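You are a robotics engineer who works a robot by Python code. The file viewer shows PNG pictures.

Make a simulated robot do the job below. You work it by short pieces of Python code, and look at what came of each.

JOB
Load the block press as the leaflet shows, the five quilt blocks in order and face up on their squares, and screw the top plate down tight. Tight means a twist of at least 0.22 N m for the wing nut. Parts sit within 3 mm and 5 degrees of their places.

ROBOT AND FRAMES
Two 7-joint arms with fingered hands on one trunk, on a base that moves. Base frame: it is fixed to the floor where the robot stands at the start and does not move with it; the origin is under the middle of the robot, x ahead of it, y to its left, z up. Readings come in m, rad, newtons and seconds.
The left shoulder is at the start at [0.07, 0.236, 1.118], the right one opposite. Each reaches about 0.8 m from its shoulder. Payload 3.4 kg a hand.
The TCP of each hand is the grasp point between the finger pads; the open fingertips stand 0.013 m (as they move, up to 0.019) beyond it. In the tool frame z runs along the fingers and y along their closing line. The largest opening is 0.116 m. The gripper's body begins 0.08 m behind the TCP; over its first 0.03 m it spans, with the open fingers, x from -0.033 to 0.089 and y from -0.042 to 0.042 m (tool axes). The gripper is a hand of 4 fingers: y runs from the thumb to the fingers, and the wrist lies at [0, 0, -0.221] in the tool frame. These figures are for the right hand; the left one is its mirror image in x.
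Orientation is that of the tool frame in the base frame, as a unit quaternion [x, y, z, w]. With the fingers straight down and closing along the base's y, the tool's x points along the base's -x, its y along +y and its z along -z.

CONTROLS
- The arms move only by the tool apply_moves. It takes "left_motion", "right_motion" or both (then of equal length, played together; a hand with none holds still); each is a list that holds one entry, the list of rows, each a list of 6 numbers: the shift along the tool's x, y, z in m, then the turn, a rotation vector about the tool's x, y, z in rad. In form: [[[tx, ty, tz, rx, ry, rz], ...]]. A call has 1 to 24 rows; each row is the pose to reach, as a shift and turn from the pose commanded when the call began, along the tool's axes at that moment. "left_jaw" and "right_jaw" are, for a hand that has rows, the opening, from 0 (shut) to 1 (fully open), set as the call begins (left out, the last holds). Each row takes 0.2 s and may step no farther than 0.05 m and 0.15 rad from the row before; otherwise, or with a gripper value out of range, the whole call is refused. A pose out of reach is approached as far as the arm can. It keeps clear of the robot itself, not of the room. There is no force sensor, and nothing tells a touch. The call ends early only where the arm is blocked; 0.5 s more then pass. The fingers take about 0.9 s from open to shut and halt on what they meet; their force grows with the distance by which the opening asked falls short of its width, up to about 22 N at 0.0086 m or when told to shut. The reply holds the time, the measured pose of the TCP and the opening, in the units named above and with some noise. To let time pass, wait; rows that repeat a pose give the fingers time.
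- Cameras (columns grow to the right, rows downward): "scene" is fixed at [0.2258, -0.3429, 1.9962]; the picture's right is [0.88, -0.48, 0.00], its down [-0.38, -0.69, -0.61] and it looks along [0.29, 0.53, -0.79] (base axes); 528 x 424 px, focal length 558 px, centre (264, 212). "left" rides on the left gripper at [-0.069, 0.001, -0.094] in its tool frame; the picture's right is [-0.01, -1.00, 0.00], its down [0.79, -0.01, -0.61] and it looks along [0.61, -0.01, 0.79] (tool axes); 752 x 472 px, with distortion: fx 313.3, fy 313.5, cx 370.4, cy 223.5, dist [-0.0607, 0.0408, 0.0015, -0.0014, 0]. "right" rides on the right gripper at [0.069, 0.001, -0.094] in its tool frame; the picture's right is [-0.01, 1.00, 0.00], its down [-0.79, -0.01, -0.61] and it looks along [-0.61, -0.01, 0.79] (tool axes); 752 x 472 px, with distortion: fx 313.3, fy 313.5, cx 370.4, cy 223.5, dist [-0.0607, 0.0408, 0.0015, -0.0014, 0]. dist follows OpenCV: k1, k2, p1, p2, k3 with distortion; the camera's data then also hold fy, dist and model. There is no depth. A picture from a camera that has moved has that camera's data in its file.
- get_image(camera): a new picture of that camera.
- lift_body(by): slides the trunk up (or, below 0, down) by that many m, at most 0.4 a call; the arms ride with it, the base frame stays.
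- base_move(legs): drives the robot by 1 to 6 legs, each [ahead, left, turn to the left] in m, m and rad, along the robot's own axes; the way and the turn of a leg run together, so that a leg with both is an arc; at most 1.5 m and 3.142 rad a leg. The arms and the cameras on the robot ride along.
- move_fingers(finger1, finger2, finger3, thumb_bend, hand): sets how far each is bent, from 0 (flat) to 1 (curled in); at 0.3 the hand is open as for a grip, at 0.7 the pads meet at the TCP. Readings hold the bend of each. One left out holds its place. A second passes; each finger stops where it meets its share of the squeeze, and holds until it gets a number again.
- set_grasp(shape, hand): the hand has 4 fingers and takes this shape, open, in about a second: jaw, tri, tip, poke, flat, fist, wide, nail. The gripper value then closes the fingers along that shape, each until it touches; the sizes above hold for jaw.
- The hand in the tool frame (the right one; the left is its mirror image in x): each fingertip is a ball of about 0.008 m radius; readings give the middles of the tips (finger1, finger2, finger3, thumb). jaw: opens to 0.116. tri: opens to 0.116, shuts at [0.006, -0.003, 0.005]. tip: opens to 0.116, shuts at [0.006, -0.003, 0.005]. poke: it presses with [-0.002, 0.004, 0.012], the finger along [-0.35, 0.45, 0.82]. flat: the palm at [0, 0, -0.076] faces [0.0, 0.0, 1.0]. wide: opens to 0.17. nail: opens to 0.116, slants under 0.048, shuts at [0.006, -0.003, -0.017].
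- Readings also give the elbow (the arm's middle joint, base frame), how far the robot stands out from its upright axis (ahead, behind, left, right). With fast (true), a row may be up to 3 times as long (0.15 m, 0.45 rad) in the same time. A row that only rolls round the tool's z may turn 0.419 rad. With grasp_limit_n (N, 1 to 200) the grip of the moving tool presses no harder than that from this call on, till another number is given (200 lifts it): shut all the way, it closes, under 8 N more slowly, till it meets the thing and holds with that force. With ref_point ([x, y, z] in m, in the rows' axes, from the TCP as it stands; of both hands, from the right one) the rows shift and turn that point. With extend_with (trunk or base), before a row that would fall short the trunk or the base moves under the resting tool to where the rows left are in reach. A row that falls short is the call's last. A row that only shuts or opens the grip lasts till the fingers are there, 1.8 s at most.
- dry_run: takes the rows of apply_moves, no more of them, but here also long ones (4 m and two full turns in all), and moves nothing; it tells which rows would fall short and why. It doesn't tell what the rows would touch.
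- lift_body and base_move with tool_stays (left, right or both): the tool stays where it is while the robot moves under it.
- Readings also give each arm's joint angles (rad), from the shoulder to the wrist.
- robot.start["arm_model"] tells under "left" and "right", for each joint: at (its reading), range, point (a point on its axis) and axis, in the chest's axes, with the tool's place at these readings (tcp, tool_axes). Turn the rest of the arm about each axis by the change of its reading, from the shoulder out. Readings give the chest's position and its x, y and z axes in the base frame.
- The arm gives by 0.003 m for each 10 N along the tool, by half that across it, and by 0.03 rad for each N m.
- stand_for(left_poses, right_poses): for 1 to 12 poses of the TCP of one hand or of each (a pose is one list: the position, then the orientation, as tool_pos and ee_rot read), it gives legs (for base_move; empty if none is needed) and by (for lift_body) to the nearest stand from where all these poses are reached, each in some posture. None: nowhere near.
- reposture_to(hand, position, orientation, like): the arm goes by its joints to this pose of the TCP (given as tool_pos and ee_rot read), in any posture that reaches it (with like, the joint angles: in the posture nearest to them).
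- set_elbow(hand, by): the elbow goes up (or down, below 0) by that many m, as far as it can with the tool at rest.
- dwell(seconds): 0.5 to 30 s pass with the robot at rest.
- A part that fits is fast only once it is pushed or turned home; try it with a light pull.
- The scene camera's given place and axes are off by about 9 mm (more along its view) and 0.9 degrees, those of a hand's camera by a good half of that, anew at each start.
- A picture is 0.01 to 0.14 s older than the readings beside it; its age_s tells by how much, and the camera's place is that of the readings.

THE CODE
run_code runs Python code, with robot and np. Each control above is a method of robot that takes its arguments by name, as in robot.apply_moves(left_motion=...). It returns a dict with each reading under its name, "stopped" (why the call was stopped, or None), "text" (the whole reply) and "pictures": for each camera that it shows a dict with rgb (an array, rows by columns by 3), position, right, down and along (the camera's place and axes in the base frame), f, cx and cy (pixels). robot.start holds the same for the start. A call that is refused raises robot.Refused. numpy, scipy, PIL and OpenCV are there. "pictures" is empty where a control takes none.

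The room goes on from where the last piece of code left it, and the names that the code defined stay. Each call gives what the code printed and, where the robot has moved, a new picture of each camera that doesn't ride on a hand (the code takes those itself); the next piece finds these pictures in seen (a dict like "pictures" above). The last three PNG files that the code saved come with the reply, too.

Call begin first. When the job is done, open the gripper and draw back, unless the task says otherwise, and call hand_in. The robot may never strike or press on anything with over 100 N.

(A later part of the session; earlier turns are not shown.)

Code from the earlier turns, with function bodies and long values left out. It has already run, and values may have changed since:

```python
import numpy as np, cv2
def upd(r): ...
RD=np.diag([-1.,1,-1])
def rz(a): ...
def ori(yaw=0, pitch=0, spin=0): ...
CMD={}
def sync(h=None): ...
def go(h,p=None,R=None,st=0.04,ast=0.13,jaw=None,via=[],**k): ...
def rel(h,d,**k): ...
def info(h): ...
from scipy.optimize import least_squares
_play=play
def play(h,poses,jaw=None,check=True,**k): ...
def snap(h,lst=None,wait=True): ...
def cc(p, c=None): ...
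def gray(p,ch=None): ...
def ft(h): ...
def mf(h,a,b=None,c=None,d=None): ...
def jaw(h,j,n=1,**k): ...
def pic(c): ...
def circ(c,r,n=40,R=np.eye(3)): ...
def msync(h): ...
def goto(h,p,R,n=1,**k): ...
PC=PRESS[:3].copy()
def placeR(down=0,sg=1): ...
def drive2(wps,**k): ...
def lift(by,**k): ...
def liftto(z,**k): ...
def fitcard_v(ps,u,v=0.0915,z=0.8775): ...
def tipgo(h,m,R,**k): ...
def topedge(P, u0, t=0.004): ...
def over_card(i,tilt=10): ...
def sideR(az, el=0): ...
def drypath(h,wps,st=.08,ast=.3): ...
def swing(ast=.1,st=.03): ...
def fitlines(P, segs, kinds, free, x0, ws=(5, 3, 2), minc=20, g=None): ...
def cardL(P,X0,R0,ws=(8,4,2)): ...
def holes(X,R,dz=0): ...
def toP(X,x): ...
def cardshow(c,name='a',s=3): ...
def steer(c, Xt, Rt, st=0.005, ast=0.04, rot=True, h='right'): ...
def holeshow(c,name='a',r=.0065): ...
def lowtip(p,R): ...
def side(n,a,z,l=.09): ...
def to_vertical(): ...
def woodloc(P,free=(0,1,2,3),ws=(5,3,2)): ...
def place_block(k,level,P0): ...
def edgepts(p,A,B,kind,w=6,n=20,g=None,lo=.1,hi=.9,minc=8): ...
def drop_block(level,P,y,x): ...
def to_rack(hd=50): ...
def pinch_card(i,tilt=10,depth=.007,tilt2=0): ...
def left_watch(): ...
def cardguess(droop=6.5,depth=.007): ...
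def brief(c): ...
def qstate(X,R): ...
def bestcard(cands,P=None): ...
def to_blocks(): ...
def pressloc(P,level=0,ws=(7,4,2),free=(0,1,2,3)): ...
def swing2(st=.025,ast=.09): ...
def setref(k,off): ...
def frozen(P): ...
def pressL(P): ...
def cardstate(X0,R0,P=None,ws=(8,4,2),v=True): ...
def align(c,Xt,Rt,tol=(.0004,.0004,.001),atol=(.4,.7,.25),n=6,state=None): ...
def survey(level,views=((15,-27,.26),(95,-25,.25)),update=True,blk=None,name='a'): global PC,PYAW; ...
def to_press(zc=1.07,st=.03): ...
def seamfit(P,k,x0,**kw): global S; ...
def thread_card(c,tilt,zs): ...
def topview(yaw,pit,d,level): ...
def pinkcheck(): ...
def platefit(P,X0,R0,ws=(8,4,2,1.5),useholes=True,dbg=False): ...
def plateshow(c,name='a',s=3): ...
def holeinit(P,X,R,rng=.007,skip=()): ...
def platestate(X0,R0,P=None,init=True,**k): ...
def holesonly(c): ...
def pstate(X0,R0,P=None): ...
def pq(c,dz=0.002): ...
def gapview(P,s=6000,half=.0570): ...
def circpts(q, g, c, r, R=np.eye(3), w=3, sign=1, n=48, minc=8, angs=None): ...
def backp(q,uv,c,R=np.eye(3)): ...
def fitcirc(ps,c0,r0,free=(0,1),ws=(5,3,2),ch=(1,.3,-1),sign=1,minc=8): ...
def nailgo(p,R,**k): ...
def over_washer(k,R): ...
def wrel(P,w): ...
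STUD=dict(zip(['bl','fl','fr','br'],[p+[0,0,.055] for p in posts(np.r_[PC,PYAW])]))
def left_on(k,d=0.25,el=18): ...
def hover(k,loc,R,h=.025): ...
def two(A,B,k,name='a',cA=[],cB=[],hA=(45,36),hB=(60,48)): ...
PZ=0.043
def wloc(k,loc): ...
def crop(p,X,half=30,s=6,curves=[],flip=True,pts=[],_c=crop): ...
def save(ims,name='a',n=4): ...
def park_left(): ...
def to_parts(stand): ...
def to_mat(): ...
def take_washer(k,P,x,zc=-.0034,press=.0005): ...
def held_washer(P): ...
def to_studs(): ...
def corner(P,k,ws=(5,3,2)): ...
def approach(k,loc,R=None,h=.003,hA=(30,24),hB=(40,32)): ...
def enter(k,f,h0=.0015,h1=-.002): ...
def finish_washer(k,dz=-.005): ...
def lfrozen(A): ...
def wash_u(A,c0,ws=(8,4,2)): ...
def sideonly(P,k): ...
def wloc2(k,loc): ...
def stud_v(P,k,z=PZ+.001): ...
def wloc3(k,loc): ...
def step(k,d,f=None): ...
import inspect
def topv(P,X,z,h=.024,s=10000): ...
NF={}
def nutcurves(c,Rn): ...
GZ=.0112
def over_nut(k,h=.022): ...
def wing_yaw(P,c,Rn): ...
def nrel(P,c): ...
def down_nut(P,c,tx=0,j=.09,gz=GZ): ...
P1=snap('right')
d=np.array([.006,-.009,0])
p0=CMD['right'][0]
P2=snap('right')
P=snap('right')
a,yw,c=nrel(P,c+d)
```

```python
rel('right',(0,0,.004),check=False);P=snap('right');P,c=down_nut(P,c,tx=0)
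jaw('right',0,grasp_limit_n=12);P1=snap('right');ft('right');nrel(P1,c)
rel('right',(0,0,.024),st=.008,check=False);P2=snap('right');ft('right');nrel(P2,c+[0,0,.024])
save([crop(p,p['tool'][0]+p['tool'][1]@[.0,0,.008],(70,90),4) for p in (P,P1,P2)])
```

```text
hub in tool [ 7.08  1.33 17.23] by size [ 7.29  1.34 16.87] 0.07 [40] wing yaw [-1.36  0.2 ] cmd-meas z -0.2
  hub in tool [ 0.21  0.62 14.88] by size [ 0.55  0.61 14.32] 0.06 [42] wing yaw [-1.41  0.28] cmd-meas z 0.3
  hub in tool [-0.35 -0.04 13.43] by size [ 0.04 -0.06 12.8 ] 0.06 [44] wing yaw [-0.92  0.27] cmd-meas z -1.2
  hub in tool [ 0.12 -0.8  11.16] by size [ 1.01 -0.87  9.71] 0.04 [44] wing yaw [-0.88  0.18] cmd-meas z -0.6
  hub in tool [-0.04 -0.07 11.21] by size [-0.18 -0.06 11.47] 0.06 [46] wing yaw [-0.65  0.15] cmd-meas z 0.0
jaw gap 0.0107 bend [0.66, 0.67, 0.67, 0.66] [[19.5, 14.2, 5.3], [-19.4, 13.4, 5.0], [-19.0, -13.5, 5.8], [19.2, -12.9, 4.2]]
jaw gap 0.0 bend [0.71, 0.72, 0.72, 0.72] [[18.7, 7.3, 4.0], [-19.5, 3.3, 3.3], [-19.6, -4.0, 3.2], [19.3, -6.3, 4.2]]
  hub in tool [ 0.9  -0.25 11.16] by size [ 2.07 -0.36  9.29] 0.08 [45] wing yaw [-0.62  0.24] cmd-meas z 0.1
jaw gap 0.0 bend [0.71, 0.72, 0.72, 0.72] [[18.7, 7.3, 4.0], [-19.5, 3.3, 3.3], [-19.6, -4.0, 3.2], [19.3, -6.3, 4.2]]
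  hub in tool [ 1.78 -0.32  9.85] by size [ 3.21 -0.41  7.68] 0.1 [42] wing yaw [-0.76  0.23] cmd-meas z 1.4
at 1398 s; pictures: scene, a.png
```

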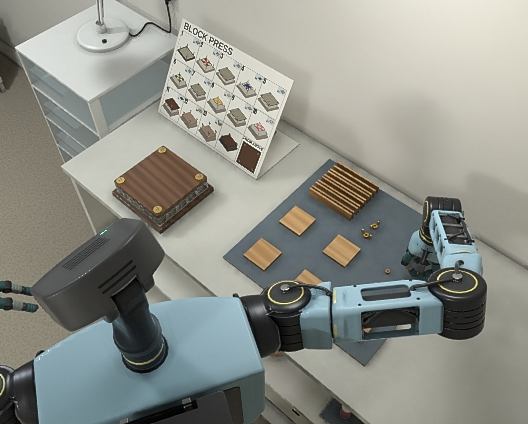

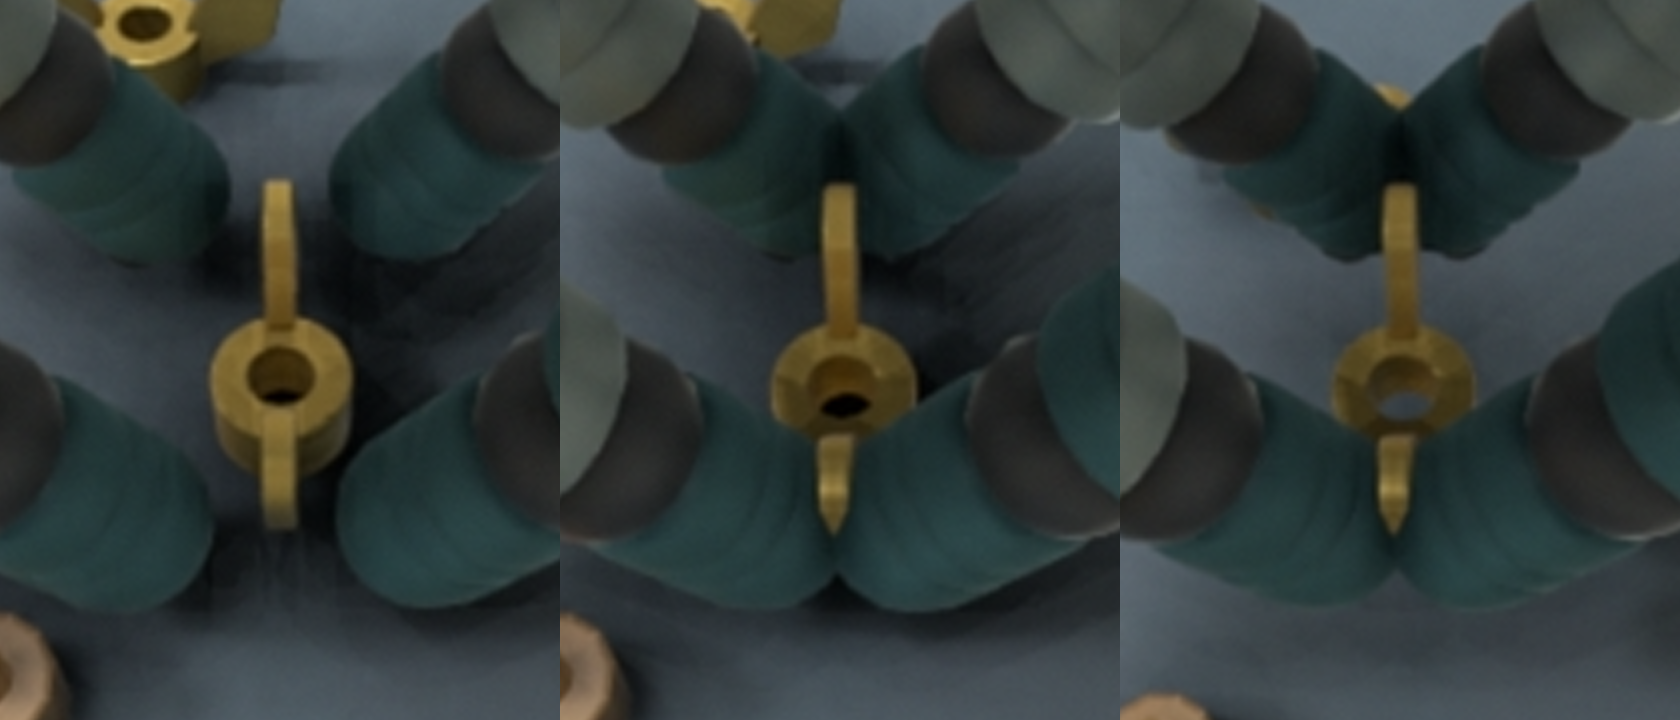

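```python
def held_nut(P,z=.0100):
    tp,tR=P['tool'];q=cc(P);g=gray(P,(1,1,0));Rw=tR@RD;c=tp+tR@[.001,0,z]
    for w in(6,3,2):
        a1=np.radians(np.r_[np.linspace(22,110,20),np.linspace(-110,-22,20)]);o1=circpts(q,g,c,.0071,Rw,w=w,angs=a1,minc=6)
        def f(zz):
            c2=c+tR@np.r_[zz,0];return (np.linalg.norm(backp(q,o1,c2,Rw)-c2,axis=1)-.0071)*1000
        s=least_squares(f,np.zeros(2),loss='cauchy',f_scale=.2,x_scale=.001);c=c+tR@np.r_[s.x,0]
    loc=tR.T@(c-tp);print('nut in hand',(loc*1000).round(2),len(o1),np.median(np.abs(s.fun)).round(2),'wing',np.round(wing_yaw(P,c,Rw),2));return loc
held_nut(P2);upd(robot.dwell(seconds=10));P3=snap('right');loc=held_nut(P3);ft('right')
save([crop(p,p['tool'][0]+p['tool'][1]@[.0,0,.008],(50,70),6,nutcurves(p['tool'][0]+p['tool'][1]@loc,p['tool'][1]@RD) if i else []) for i,p in enumerate((P2,P3))])
```

```text
nut in hand [ 1.69 -0.34 10.  ] 39 0.14 wing [-0.76  0.25]
nut in hand [ 1.62 -0.51 10.  ] 34 0.11 wing [-0.12  0.23]
jaw gap 0.0 bend [0.71, 0.72, 0.72, 0.72] [[18.3, 6.0, 3.4], [-19.5, 3.3, 3.3], [-19.6, -4.0, 3.2], [19.3, -6.3, 4.2]]
at 1408 s; pictures: scene, a.png
```

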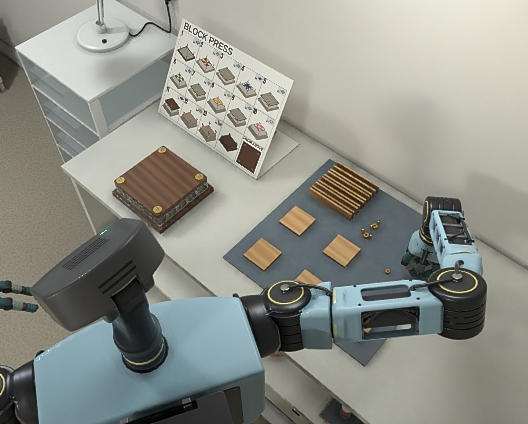

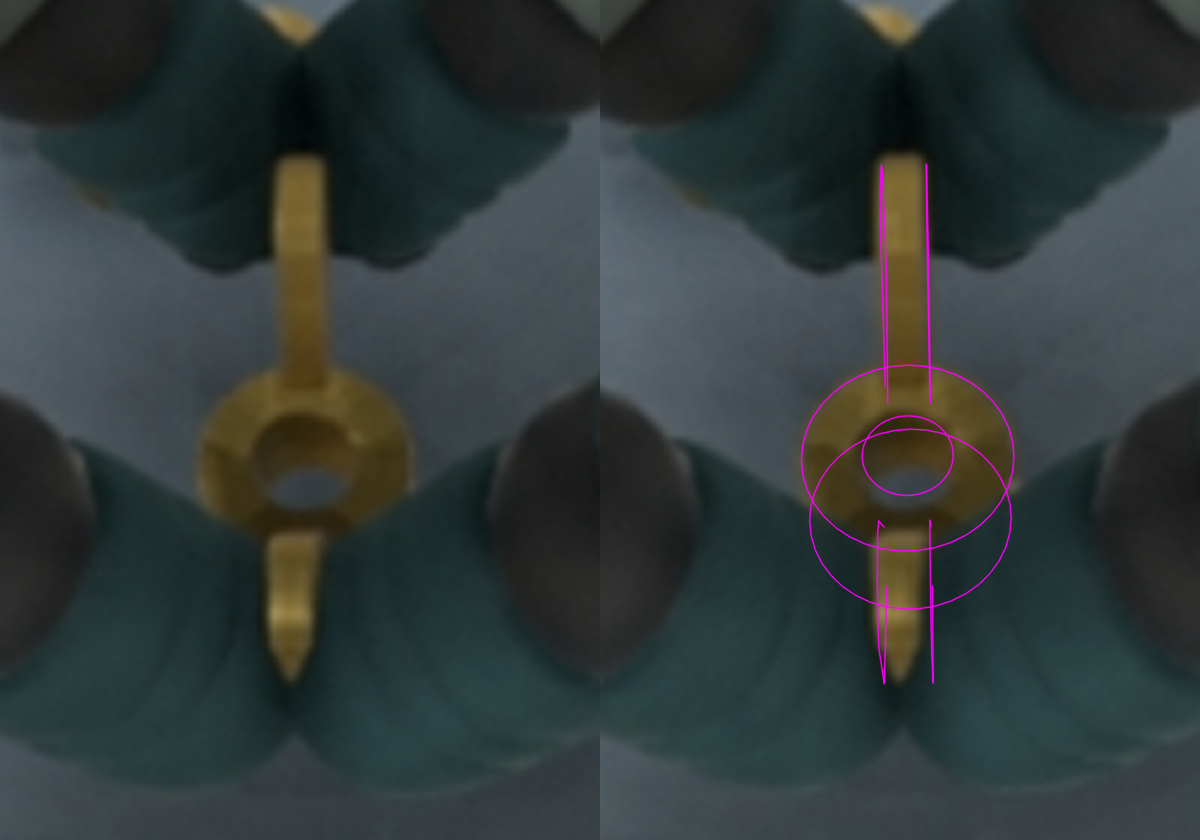

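```python
SST=(0.195,0.58,0)
to_studs()
P=snap('right');loc=held_nut(P)
HH=.0085
NB=loc+[0,0,HH]
k='bl';hover(k,NB,ori(0),.02);left_on(k,d=.22,el=8);A=snap('left');B=pic('right');info('right')
tp,tR=B['tool']
save([crop(A,STUD[k]+[0,0,.018],(45,55),8),crop(A,STUD[k]+[0,0,.018],(45,55),8,nutcurves(tp+tR@loc,tR@RD)+[circ(STUD[k],.003)])])
```

```text
base [0.193 0.586 0.569]
jaw gap 0.0 bend [0.71, 0.72, 0.72, 0.71] [[19.3, 7.4, 3.8], [-19.2, 3.7, 4.3], [-19.1, -3.5, 3.9], [18.8, -7.2, 3.6]]
nut in hand [ 2.63  0.74 10.  ] 26 0.15 wing [-0.14 -1.06]
left pos [0.7226 0.6508 0.8716] err [-0.0636  0.9591  1.6246] roterr [-0.18 -0.01 -0.02] gap 0.1693 q [0.979, 0.635, -1.012, 1.449, 1.717, -1.216, -2.58] elb [0.463 0.966 1.01 ] chest 1.132
right pos [0.7261 0.5435 0.8924] err [ 1.7336 -2.7644 -1.3   ] roterr [-0.04 -0.23  0.15] gap 0.0 q [1.342, 0.264, -1.279, 1.295, 1.285, -1.721, -0.588] elb [0.53  0.307 1.076] chest 1.132
at 1432 s; pictures: scene, a.png
```

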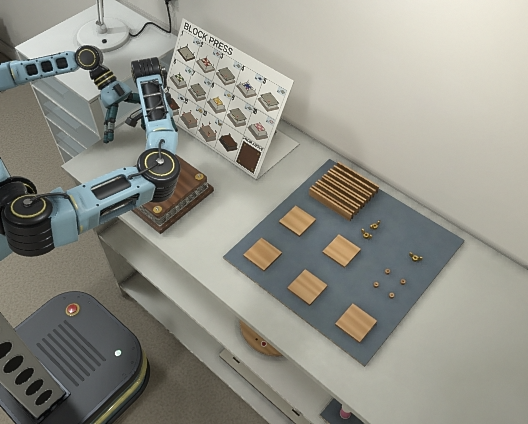

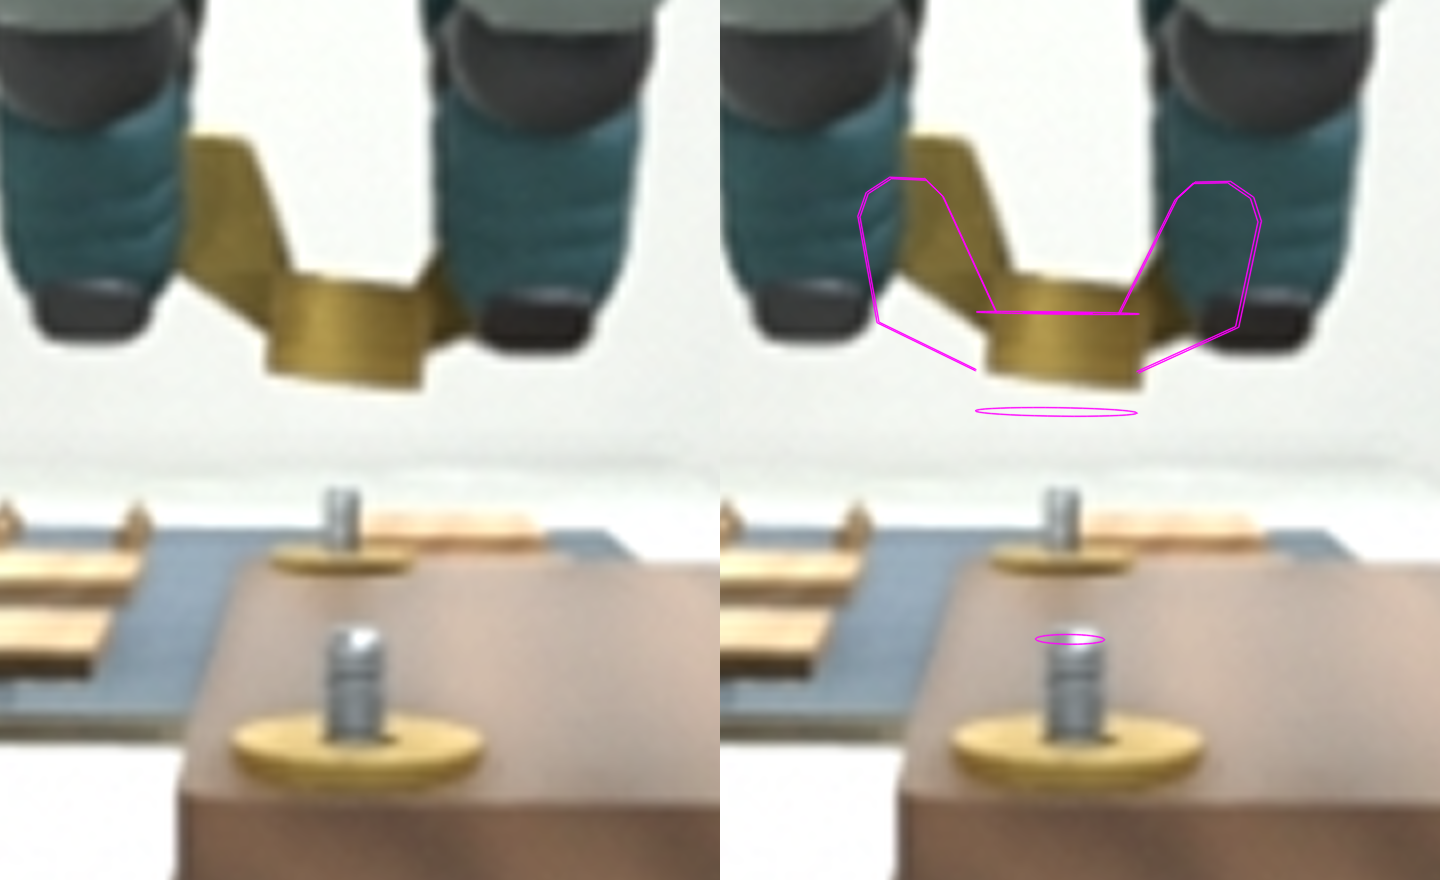

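```python
ZP=PC[2]+PZ;print(ZP)
c=np.array([.675,.52,ZP+HH]);R=ori(0);p=np.array([c[0]+.003,c[1],ZP+.0178])
go('right',p+[0,0,.012],R,via=[((p[0],p[1],CMD['right'][0][2]),R)],st=.02);goto('right',p+[0,0,.002],R,st=.006);A0=snap('left');P=pic('right');print(P['tool'][0]-p)
save([crop(A0,c,(45,40),8)])
```

```text
0.8432000000000001
[-0.0005  0.0003  0.001 ]
at 1435 s; pictures: scene, a.png
```

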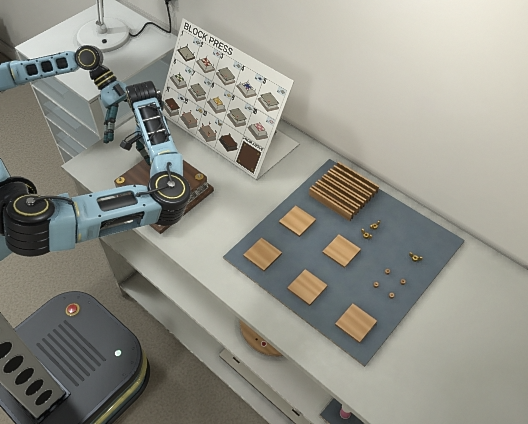

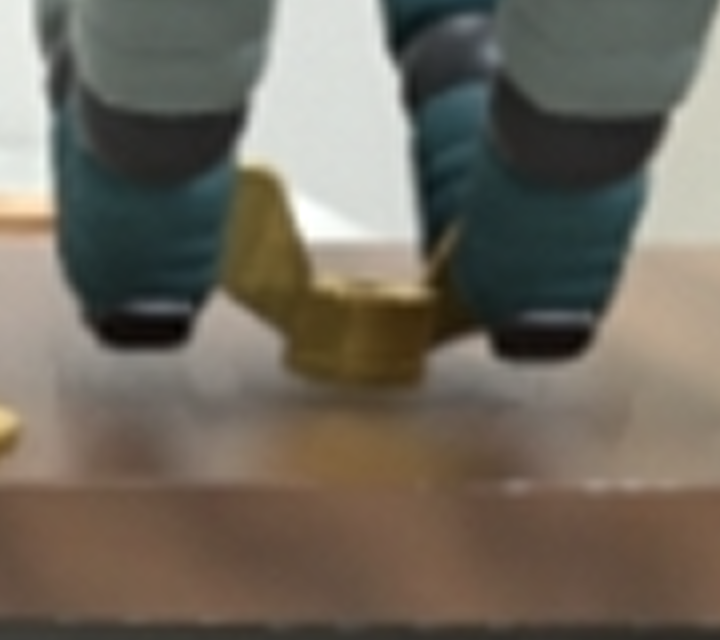

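```python
rel('right',(0,0,-.002),check=False);jaw('right',.09,grasp_limit_n=200);rel('right',(0,0,.005),check=False);P=snap('right')
P,c=down_nut(P,c,tx=0);A0=pic('left');print(c)
jaw('right',.004,n=3);P1=snap('right');ft('right');nrel(P1,c);A1=pic('left')
rel('right',(0,0,.016),st=.008,check=False);P2=snap('right');A2=pic('left');loc=held_nut(P2,z=GZ)
save([crop(A0,c,(45,40),6),crop(A1,c,(45,40),6),crop(A2,c+[0,0,.016],(45,40),6)]+[crop(p,p['tool'][0]+p['tool'][1]@[.0,0,.008],(67,80),4) for p in (P,P1,P2)],'a',3)
```

```text
hub in tool [ 2.41 -0.43 13.65] by size [ 2.11 -0.42 14.2 ] 0.03 [43] wing yaw [ 1.79 -0.42] cmd-meas z 0.7
  hub in tool [ 1.04  0.85 14.17] by size [ 0.69  0.87 14.79] 0.03 [42] wing yaw [ 1.06 -0.57] cmd-meas z 1.4
  hub in tool [ 0.12 -0.37 11.48] by size [-0.32 -0.35 12.25] 0.03 [43] wing yaw [ 2.33 -0.38] cmd-meas z 1.3
jaw gap 0.0117 bend [0.67, 0.67, 0.67, 0.66] [[18.8, 12.8, 4.9], [-19.1, 12.6, 3.6], [-18.8, -13.2, 4.6], [18.9, -14.5, 4.1]]
[0.6757 0.5207 0.8517]
jaw gap 0.0013 bend [0.71, 0.72, 0.72, 0.69] [[18.6, 6.1, 3.8], [-19.2, 3.7, 3.0], [-18.0, -2.5, 3.4], [19.1, -6.5, 3.9]]
  hub in tool [-0.16  0.41 11.44] by size [1.16 0.38 9.49] 0.08 [45] wing yaw [5.87 0.35] cmd-meas z 1.4
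nut in hand [ 0.16  0.45 11.2 ] 40 0.03 wing [5.92 0.34]
at 1444 s; pictures: scene, a.png
```

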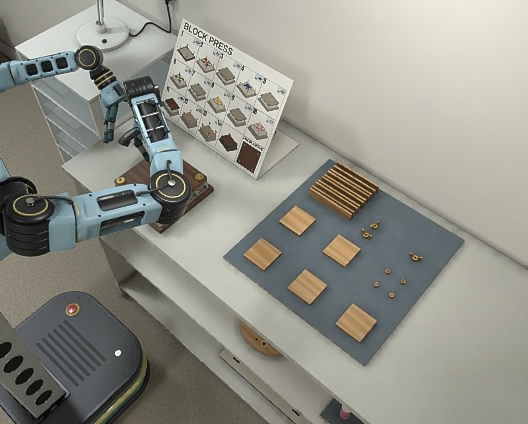

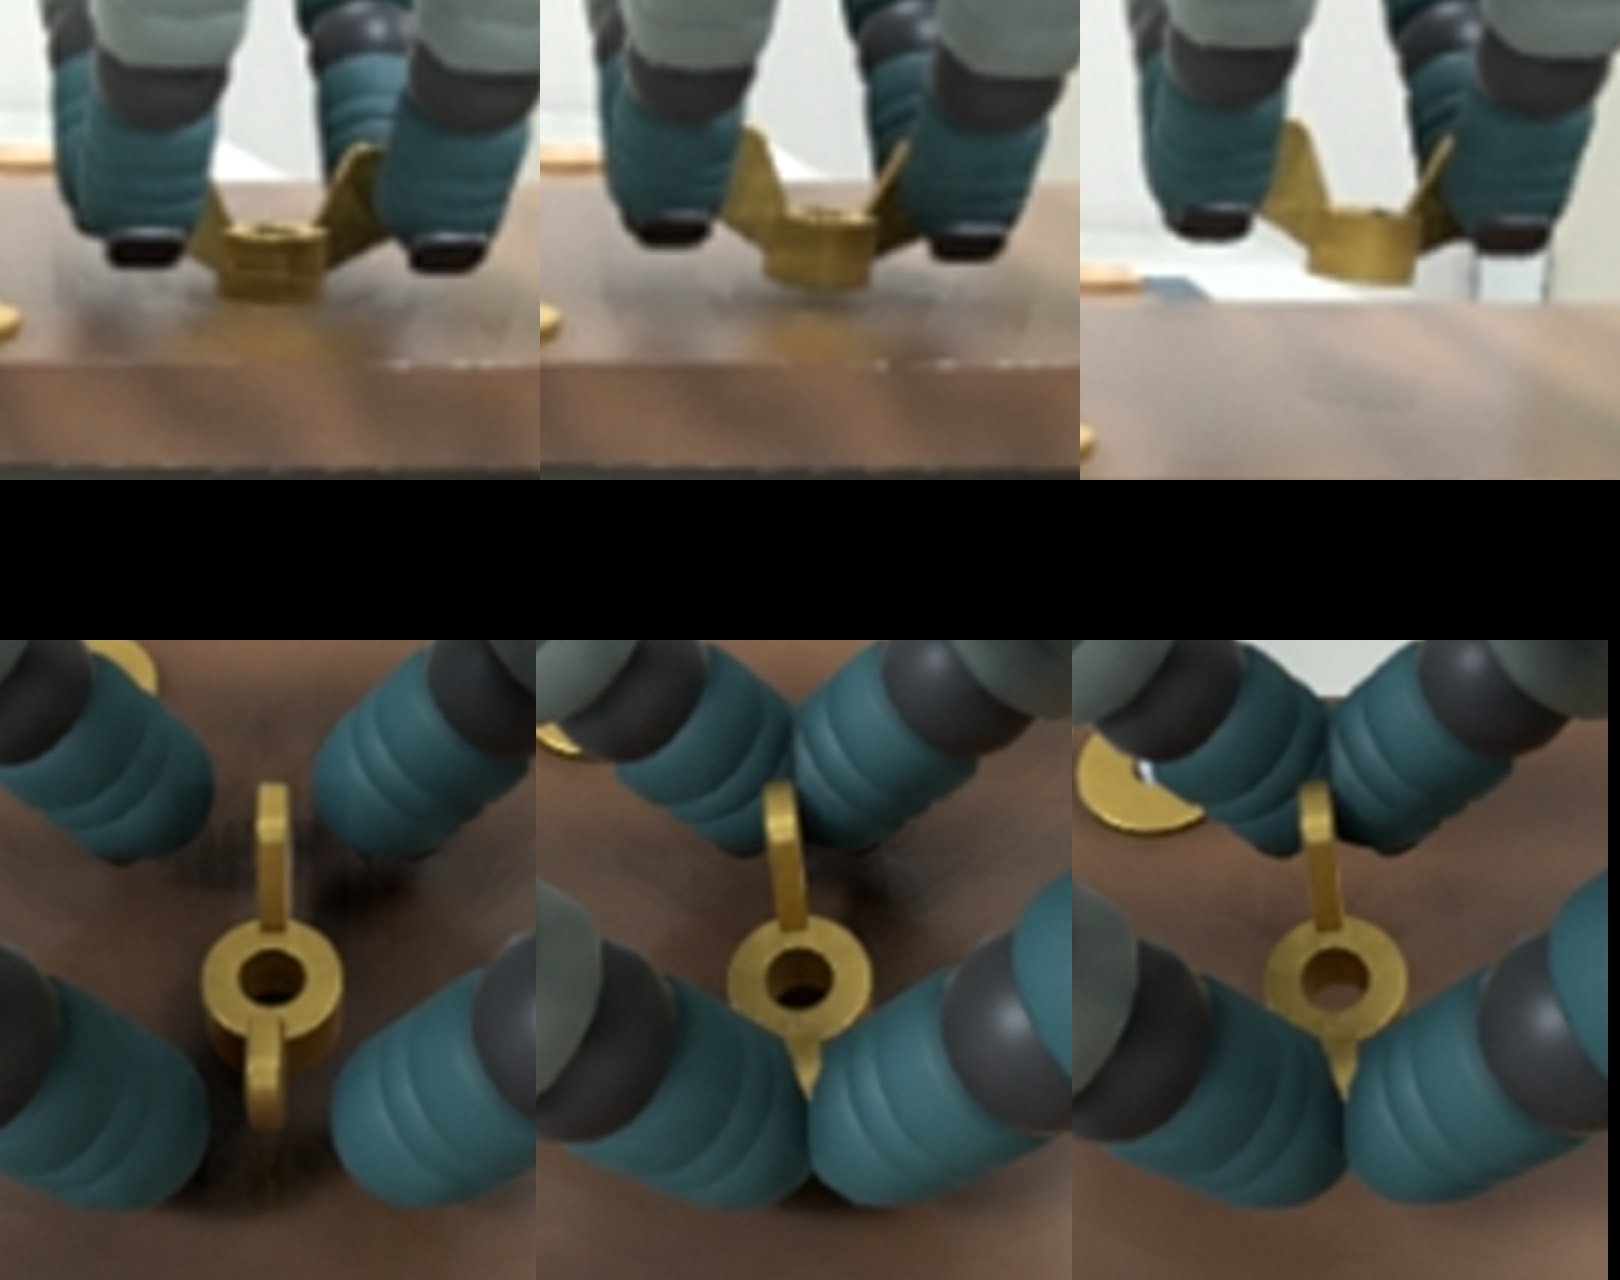

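```python
rel('right',(0,0,-.0175),st=.008,check=False);jaw('right',.09,grasp_limit_n=200);rel('right',(0,0,.005),check=False);P=snap('right')
P,c=down_nut(P,c,tx=0);A0=pic('left');print(c)
for b in (.68,.69,.70):
    mf('right',b);P1=snap('right');ft('right');nrel(P1,c)
A1=pic('left')
rel('right',(0,0,.016),st=.008,check=False);P2=snap('right');A2=pic('left');loc=held_nut(P2,z=GZ)
save([crop(A0,c,(45,40),6),crop(A1,c,(45,40),6),crop(A2,c+[0,0,.016],(45,40),6)]+[crop(p,p['tool'][0]+p['tool'][1]@[.0,0,.008],(67,80),4) for p in (P,P1,P2)],'a',3)
```

```text
hub in tool [ 2.24 -0.13 15.49] by size [ 1.83 -0.11 16.24] 0.03 [42] wing yaw [6.14 0.32] cmd-meas z 0.8
  hub in tool [ 0.18 -0.61 14.86] by size [-0.22 -0.59 15.57] 0.03 [45] wing yaw [ 2.34 -0.27] cmd-meas z 0.8
  hub in tool [-0.71 -0.37 11.9 ] by size [-1.06 -0.35 12.51] 0.03 [44] wing yaw [ 2.62 -0.34] cmd-meas z 0.3
  hub in tool [ 0.01  0.45 10.59] by size [-0.2   0.46 10.95] 0.03 [44] wing yaw [ 2.54 -0.41] cmd-meas z 0.8
jaw gap 0.0094 bend [0.66, 0.67, 0.67, 0.67] [[19.0, 13.2, 4.8], [-18.8, 12.9, 4.9], [-18.6, -12.7, 4.6], [18.7, -12.8, 5.0]]
[0.6736 0.5217 0.8517]
fingers gap 0.0074 bend [0.68, 0.68, 0.68, 0.68] [[19.1, 11.6, 6.0], [-19.2, 11.2, 5.1], [-19.0, -11.4, 4.5], [18.4, -10.8, 4.8]]
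  hub in tool [ 0.03  0.44 10.6 ] by size [-0.22  0.45 11.04] 0.03 [44] wing yaw [ 2.4 -0.4] cmd-meas z 0.8
fingers gap 0.004 bend [0.69, 0.69, 0.69, 0.69] [[18.8, 10.0, 5.5], [-18.9, 10.2, 4.9], [-18.9, -10.7, 4.5], [19.2, -8.4, 6.5]]
  hub in tool [ 0.07  0.33 10.59] by size [-0.13  0.34 10.94] 0.05 [45] wing yaw [ 1.32 -0.17] cmd-meas z 0.8
fingers gap 0.0013 bend [0.7, 0.7, 0.7, 0.69] [[18.7, 7.9, 3.8], [-19.3, 8.0, 3.8], [-18.9, -8.5, 5.2], [19.2, -8.2, 4.7]]
  hub in tool [-0.2   0.24 10.59] by size [-0.47  0.25 11.05] 0.04 [44] wing yaw [ 2.55 -0.53] cmd-meas z 0.8
nut in hand [-0.49  0.27 11.2 ] 40 0.03 wing [ 2.38 -0.52]
at 1457 s; pictures: scene, a.png
```

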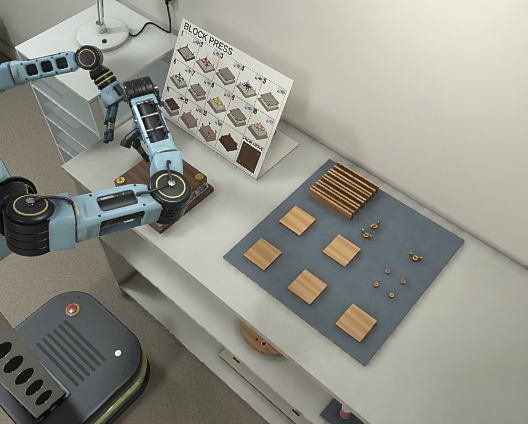

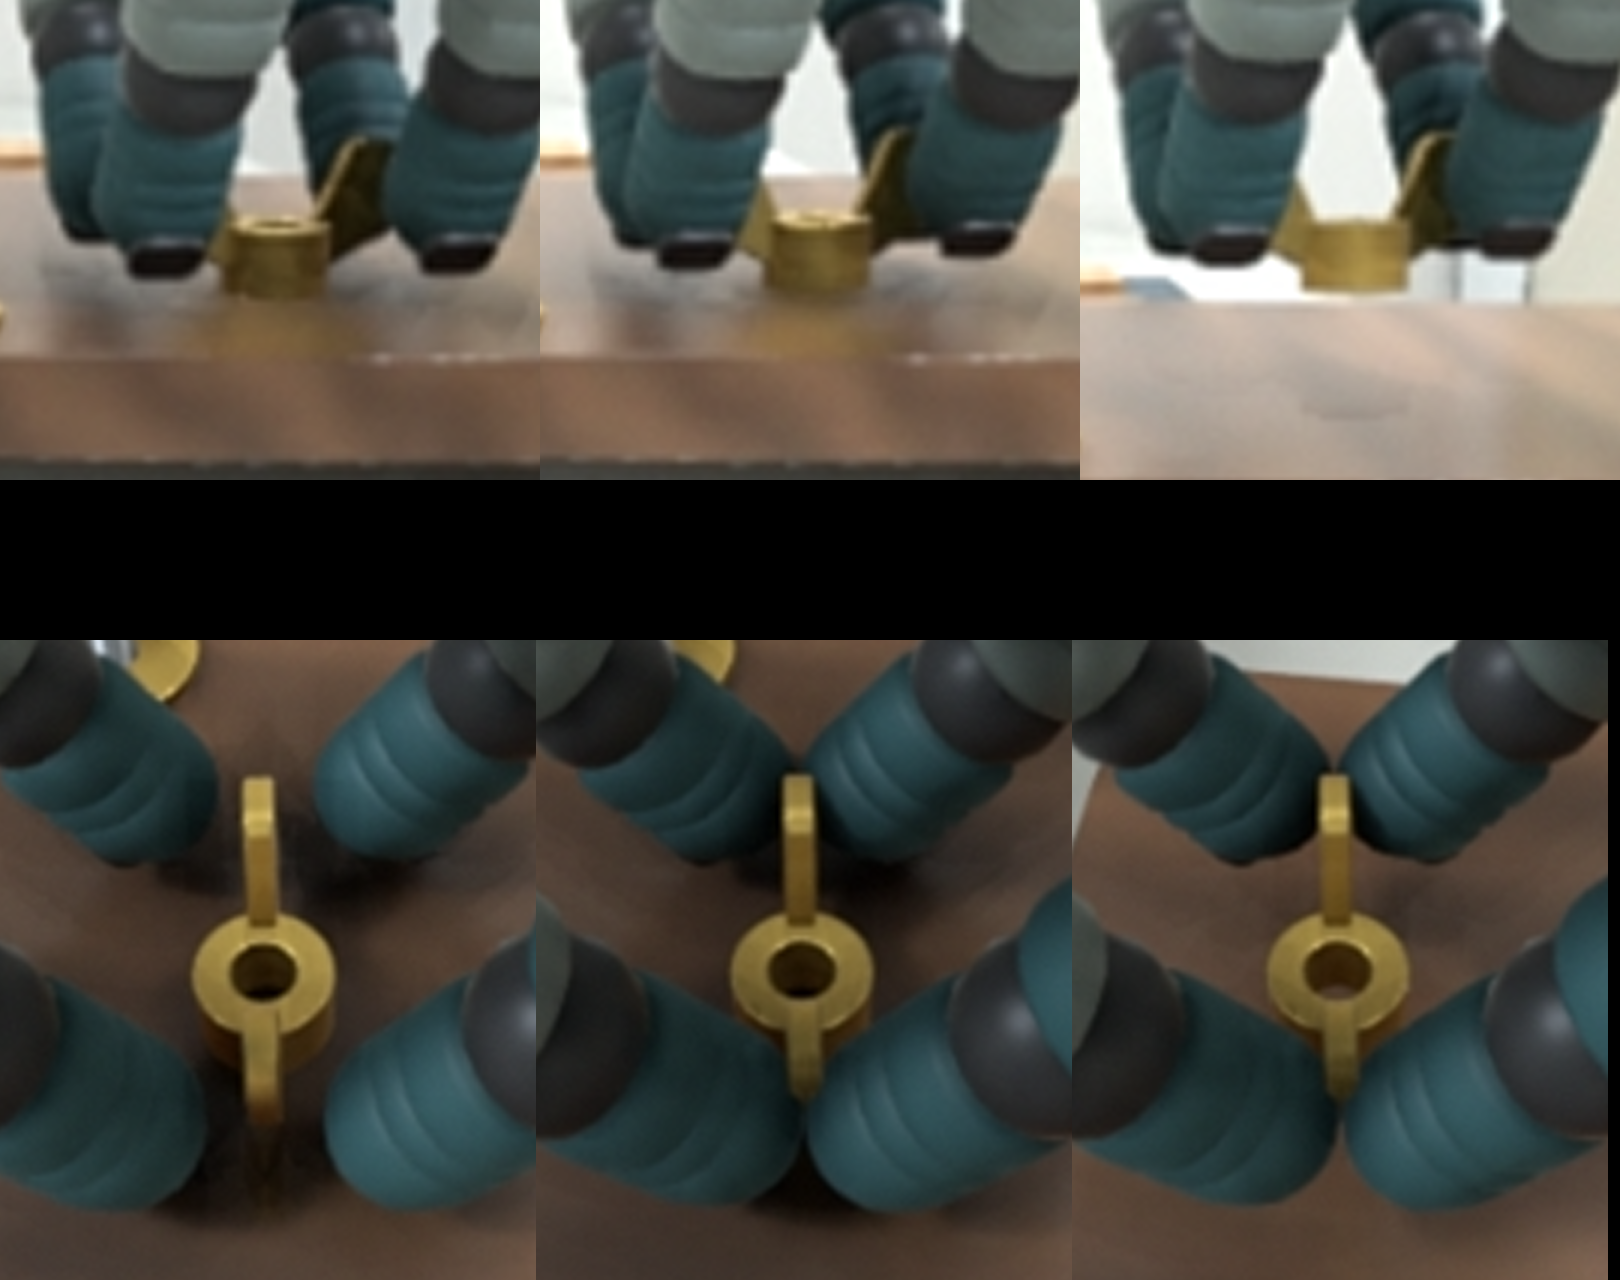

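```python
mf('right',.703);P=snap('right');loc=held_nut(P,z=.0108);ft('right')
k='bl';R=ori(0);NB=loc+[0,0,HH]
p=STUD[k]+[0,0,.008]-R@NB
go('right',p+[-.010,-.016,0],R,via=[((CMD['right'][0][0],CMD['right'][0][1],p[2]),None)],st=.015);P1=snap('right')
go('right',p+[-.010,.016,0],R,st=.015);P2=snap('right')
s=STUD[k];cs=[circ(s,.0022),circ(s-[0,0,.0096],.011),circ(s-[0,0,.0096],.003)]
save([crop(P1,s-[0,0,.005],(50,50),6,cs),crop(P2,s-[0,0,.005],(50,50),6,cs)])
```

```text
nut in hand [-4.26  0.89 10.8 ] 39 0.11 wing [-6.89 -1.16]
fingers gap 0.0001 bend [0.7, 0.7, 0.68, 0.7] [[19.2, 6.7, 5.7], [-19.5, 7.3, 3.9], [-18.6, -10.0, 6.3], [15.0, -4.8, 6.6]]
at 1463 s; pictures: scene, a.png
```

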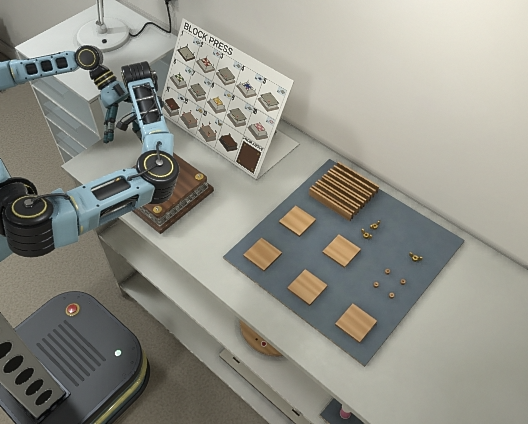

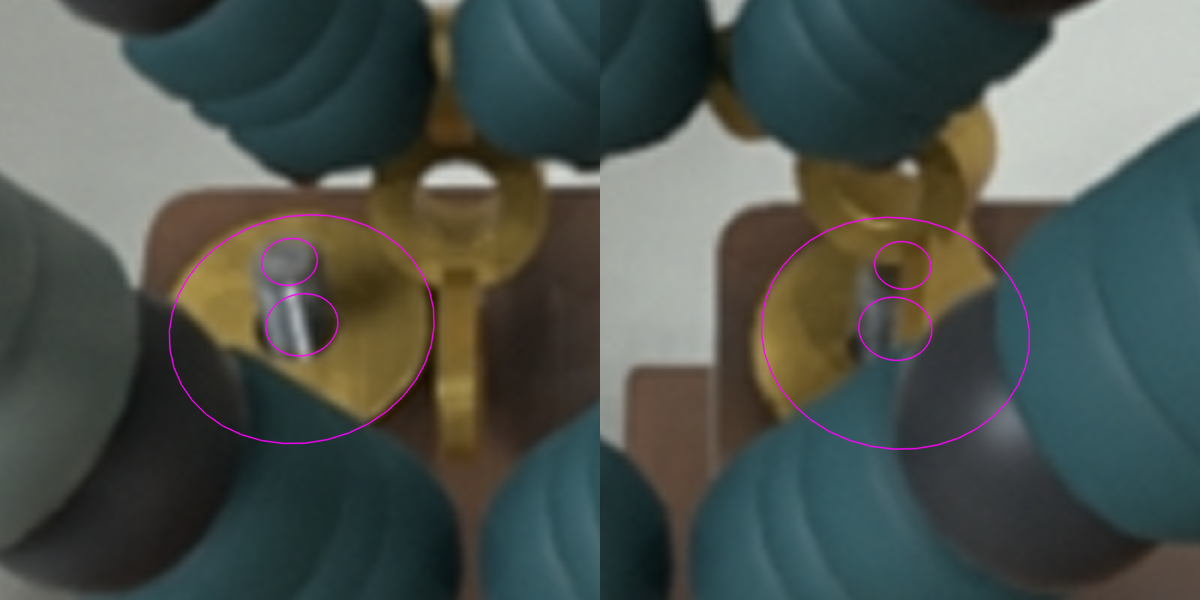

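```python
A=snap('left');B=pic('right');ft('right')
save([crop(A,STUD[k]+[0,0,.012],(55,50),7),crop(B,B['tool'][0]+B['tool'][1]@[.0,0,.008],(90,90),4)])
```

```text
fingers gap 0.0015 bend [0.69, 0.71, 0.68, 0.7] [[19.1, 8.6, 5.2], [-18.8, 6.3, 3.6], [-19.2, -11.3, 3.7], [19.4, -8.6, 5.7]]
at 1463 s; pictures: scene, a.png
```

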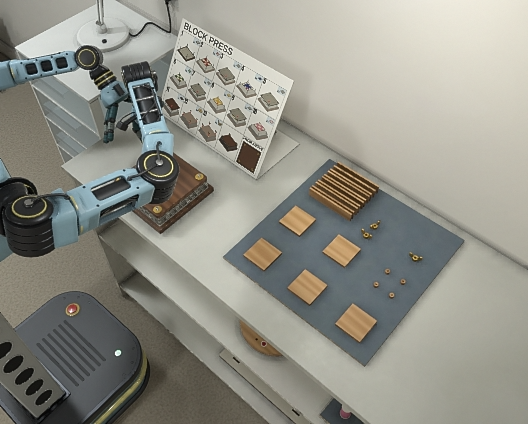

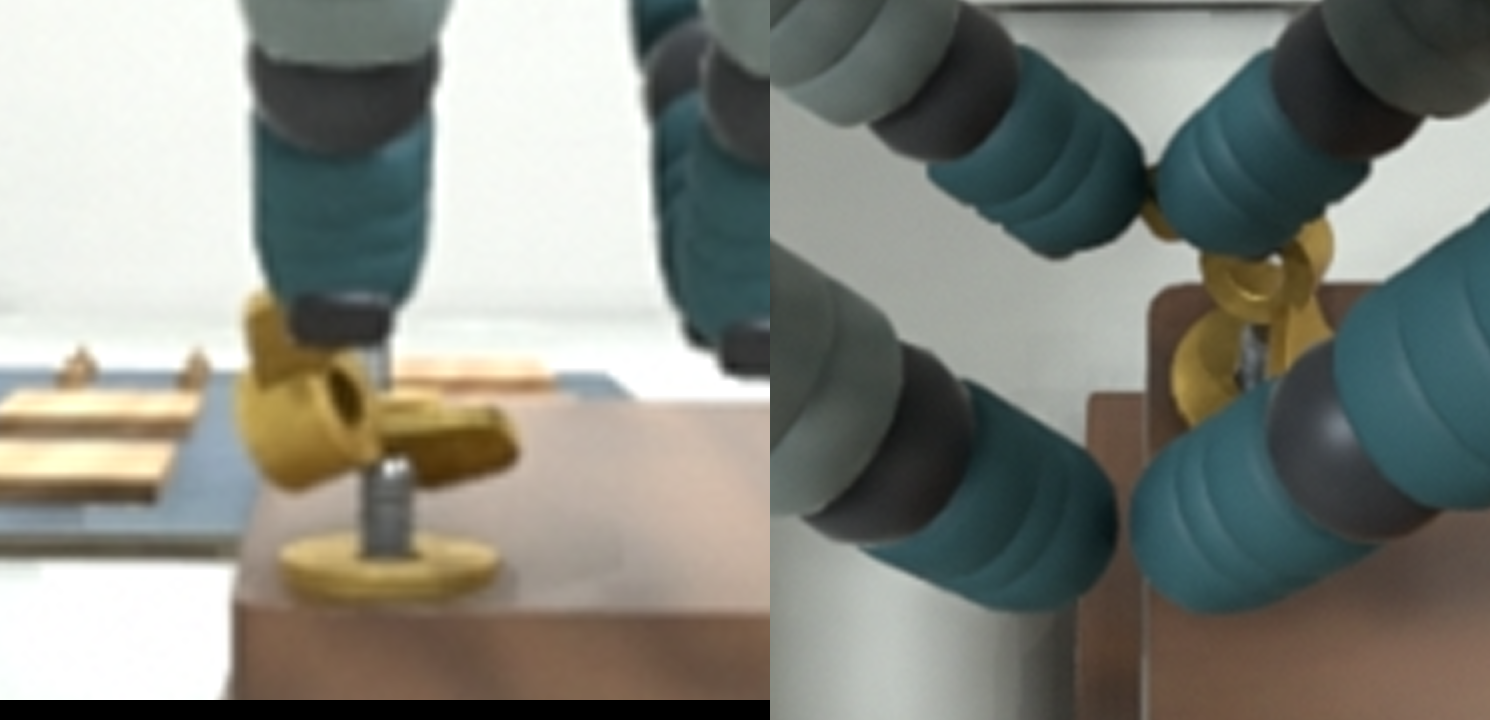

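```python
rel('right',(0,-.03,0),st=.004,check=False);A0=snap('left');B0=pic('right')
rel('right',(-.04,-.025,0),st=.005,check=False);A=snap('left');B=pic('right');ft('right');info('right')
def pb(B): return B['tool'][0]+B['tool'][1]@[-.012,0,.015]
save([crop(A0,pb(B0),(55,50),7),crop(B0,pb(B0),(90,90),4),crop(A,pb(B),(55,50),7),crop(B,pb(B),(90,90),4)],'a',2)
```

```text
fingers gap 0.0015 bend [0.69, 0.69, 0.7, 0.7] [[19.1, 8.6, 5.2], [-18.3, 9.0, 6.3], [-19.3, -7.8, 4.2], [19.4, -8.6, 5.7]]
right pos [0.6678 0.5092 0.8841] err [0.3579 2.0395 1.6   ] roterr [-0.06 -0.34 -0.08] gap 0.0015 q [1.253, 0.489, -1.257, 1.681, 1.3, -1.752, -0.438] elb [0.51  0.246 1.058] chest 1.129
at 1469 s; pictures: scene, a.png
```

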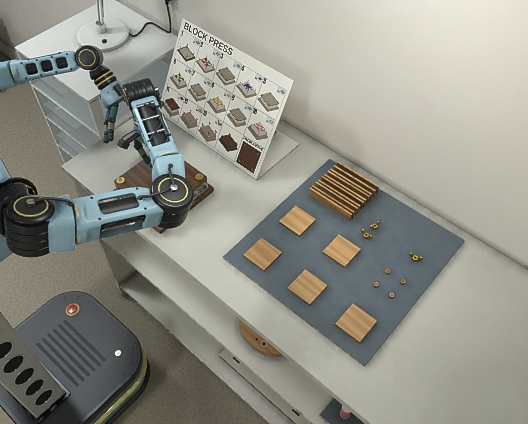

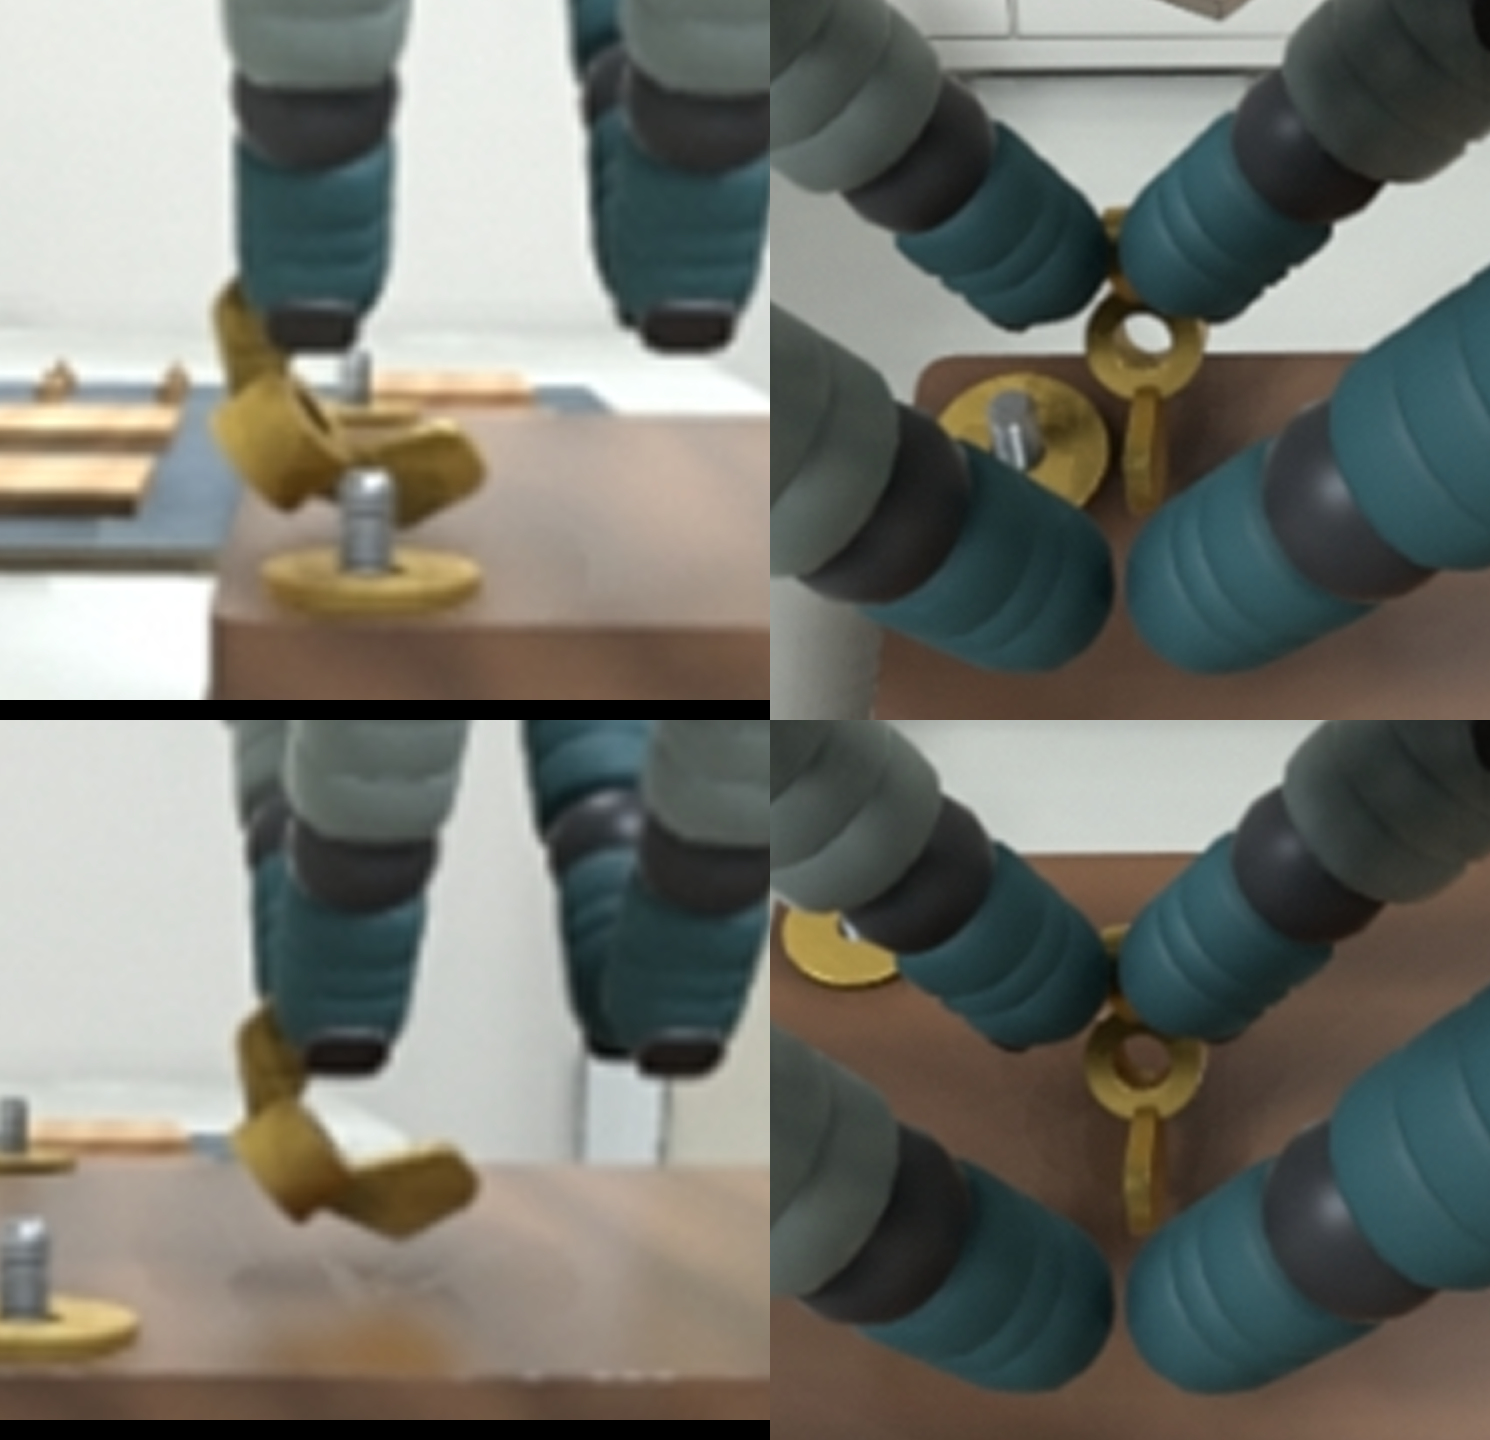

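```python
p0=CMD['right'][0].copy();R=CMD['right'][1];zb=B['tool'][0][2]-.0047-ZP;print(zb)
def arcp(du,h): return (p0+[du/1000,0,h/1000-zb],R)
ims=[]
def seg(pts):
    play('right',[arcp(*q) for q in pts],check=False);A=snap('left');B=pic('right');ims.append(crop(A,pb(B),(50,42),6));print('h',(B['tool'][0][2]-.0047-ZP)*1000)
seg([(0,32),(0,29),(0,27.2),(1.5,26.3),(4,25.2)])
seg([(4+25.3*np.sin(t),25*np.cos(t)) for t in np.radians([5,10,15,20,25])])
save(ims)
```

```text
0.035598417200103594
h 24.089255060381063
h 22.853460246466284
at 1472 s; pictures: scene, a.png
```

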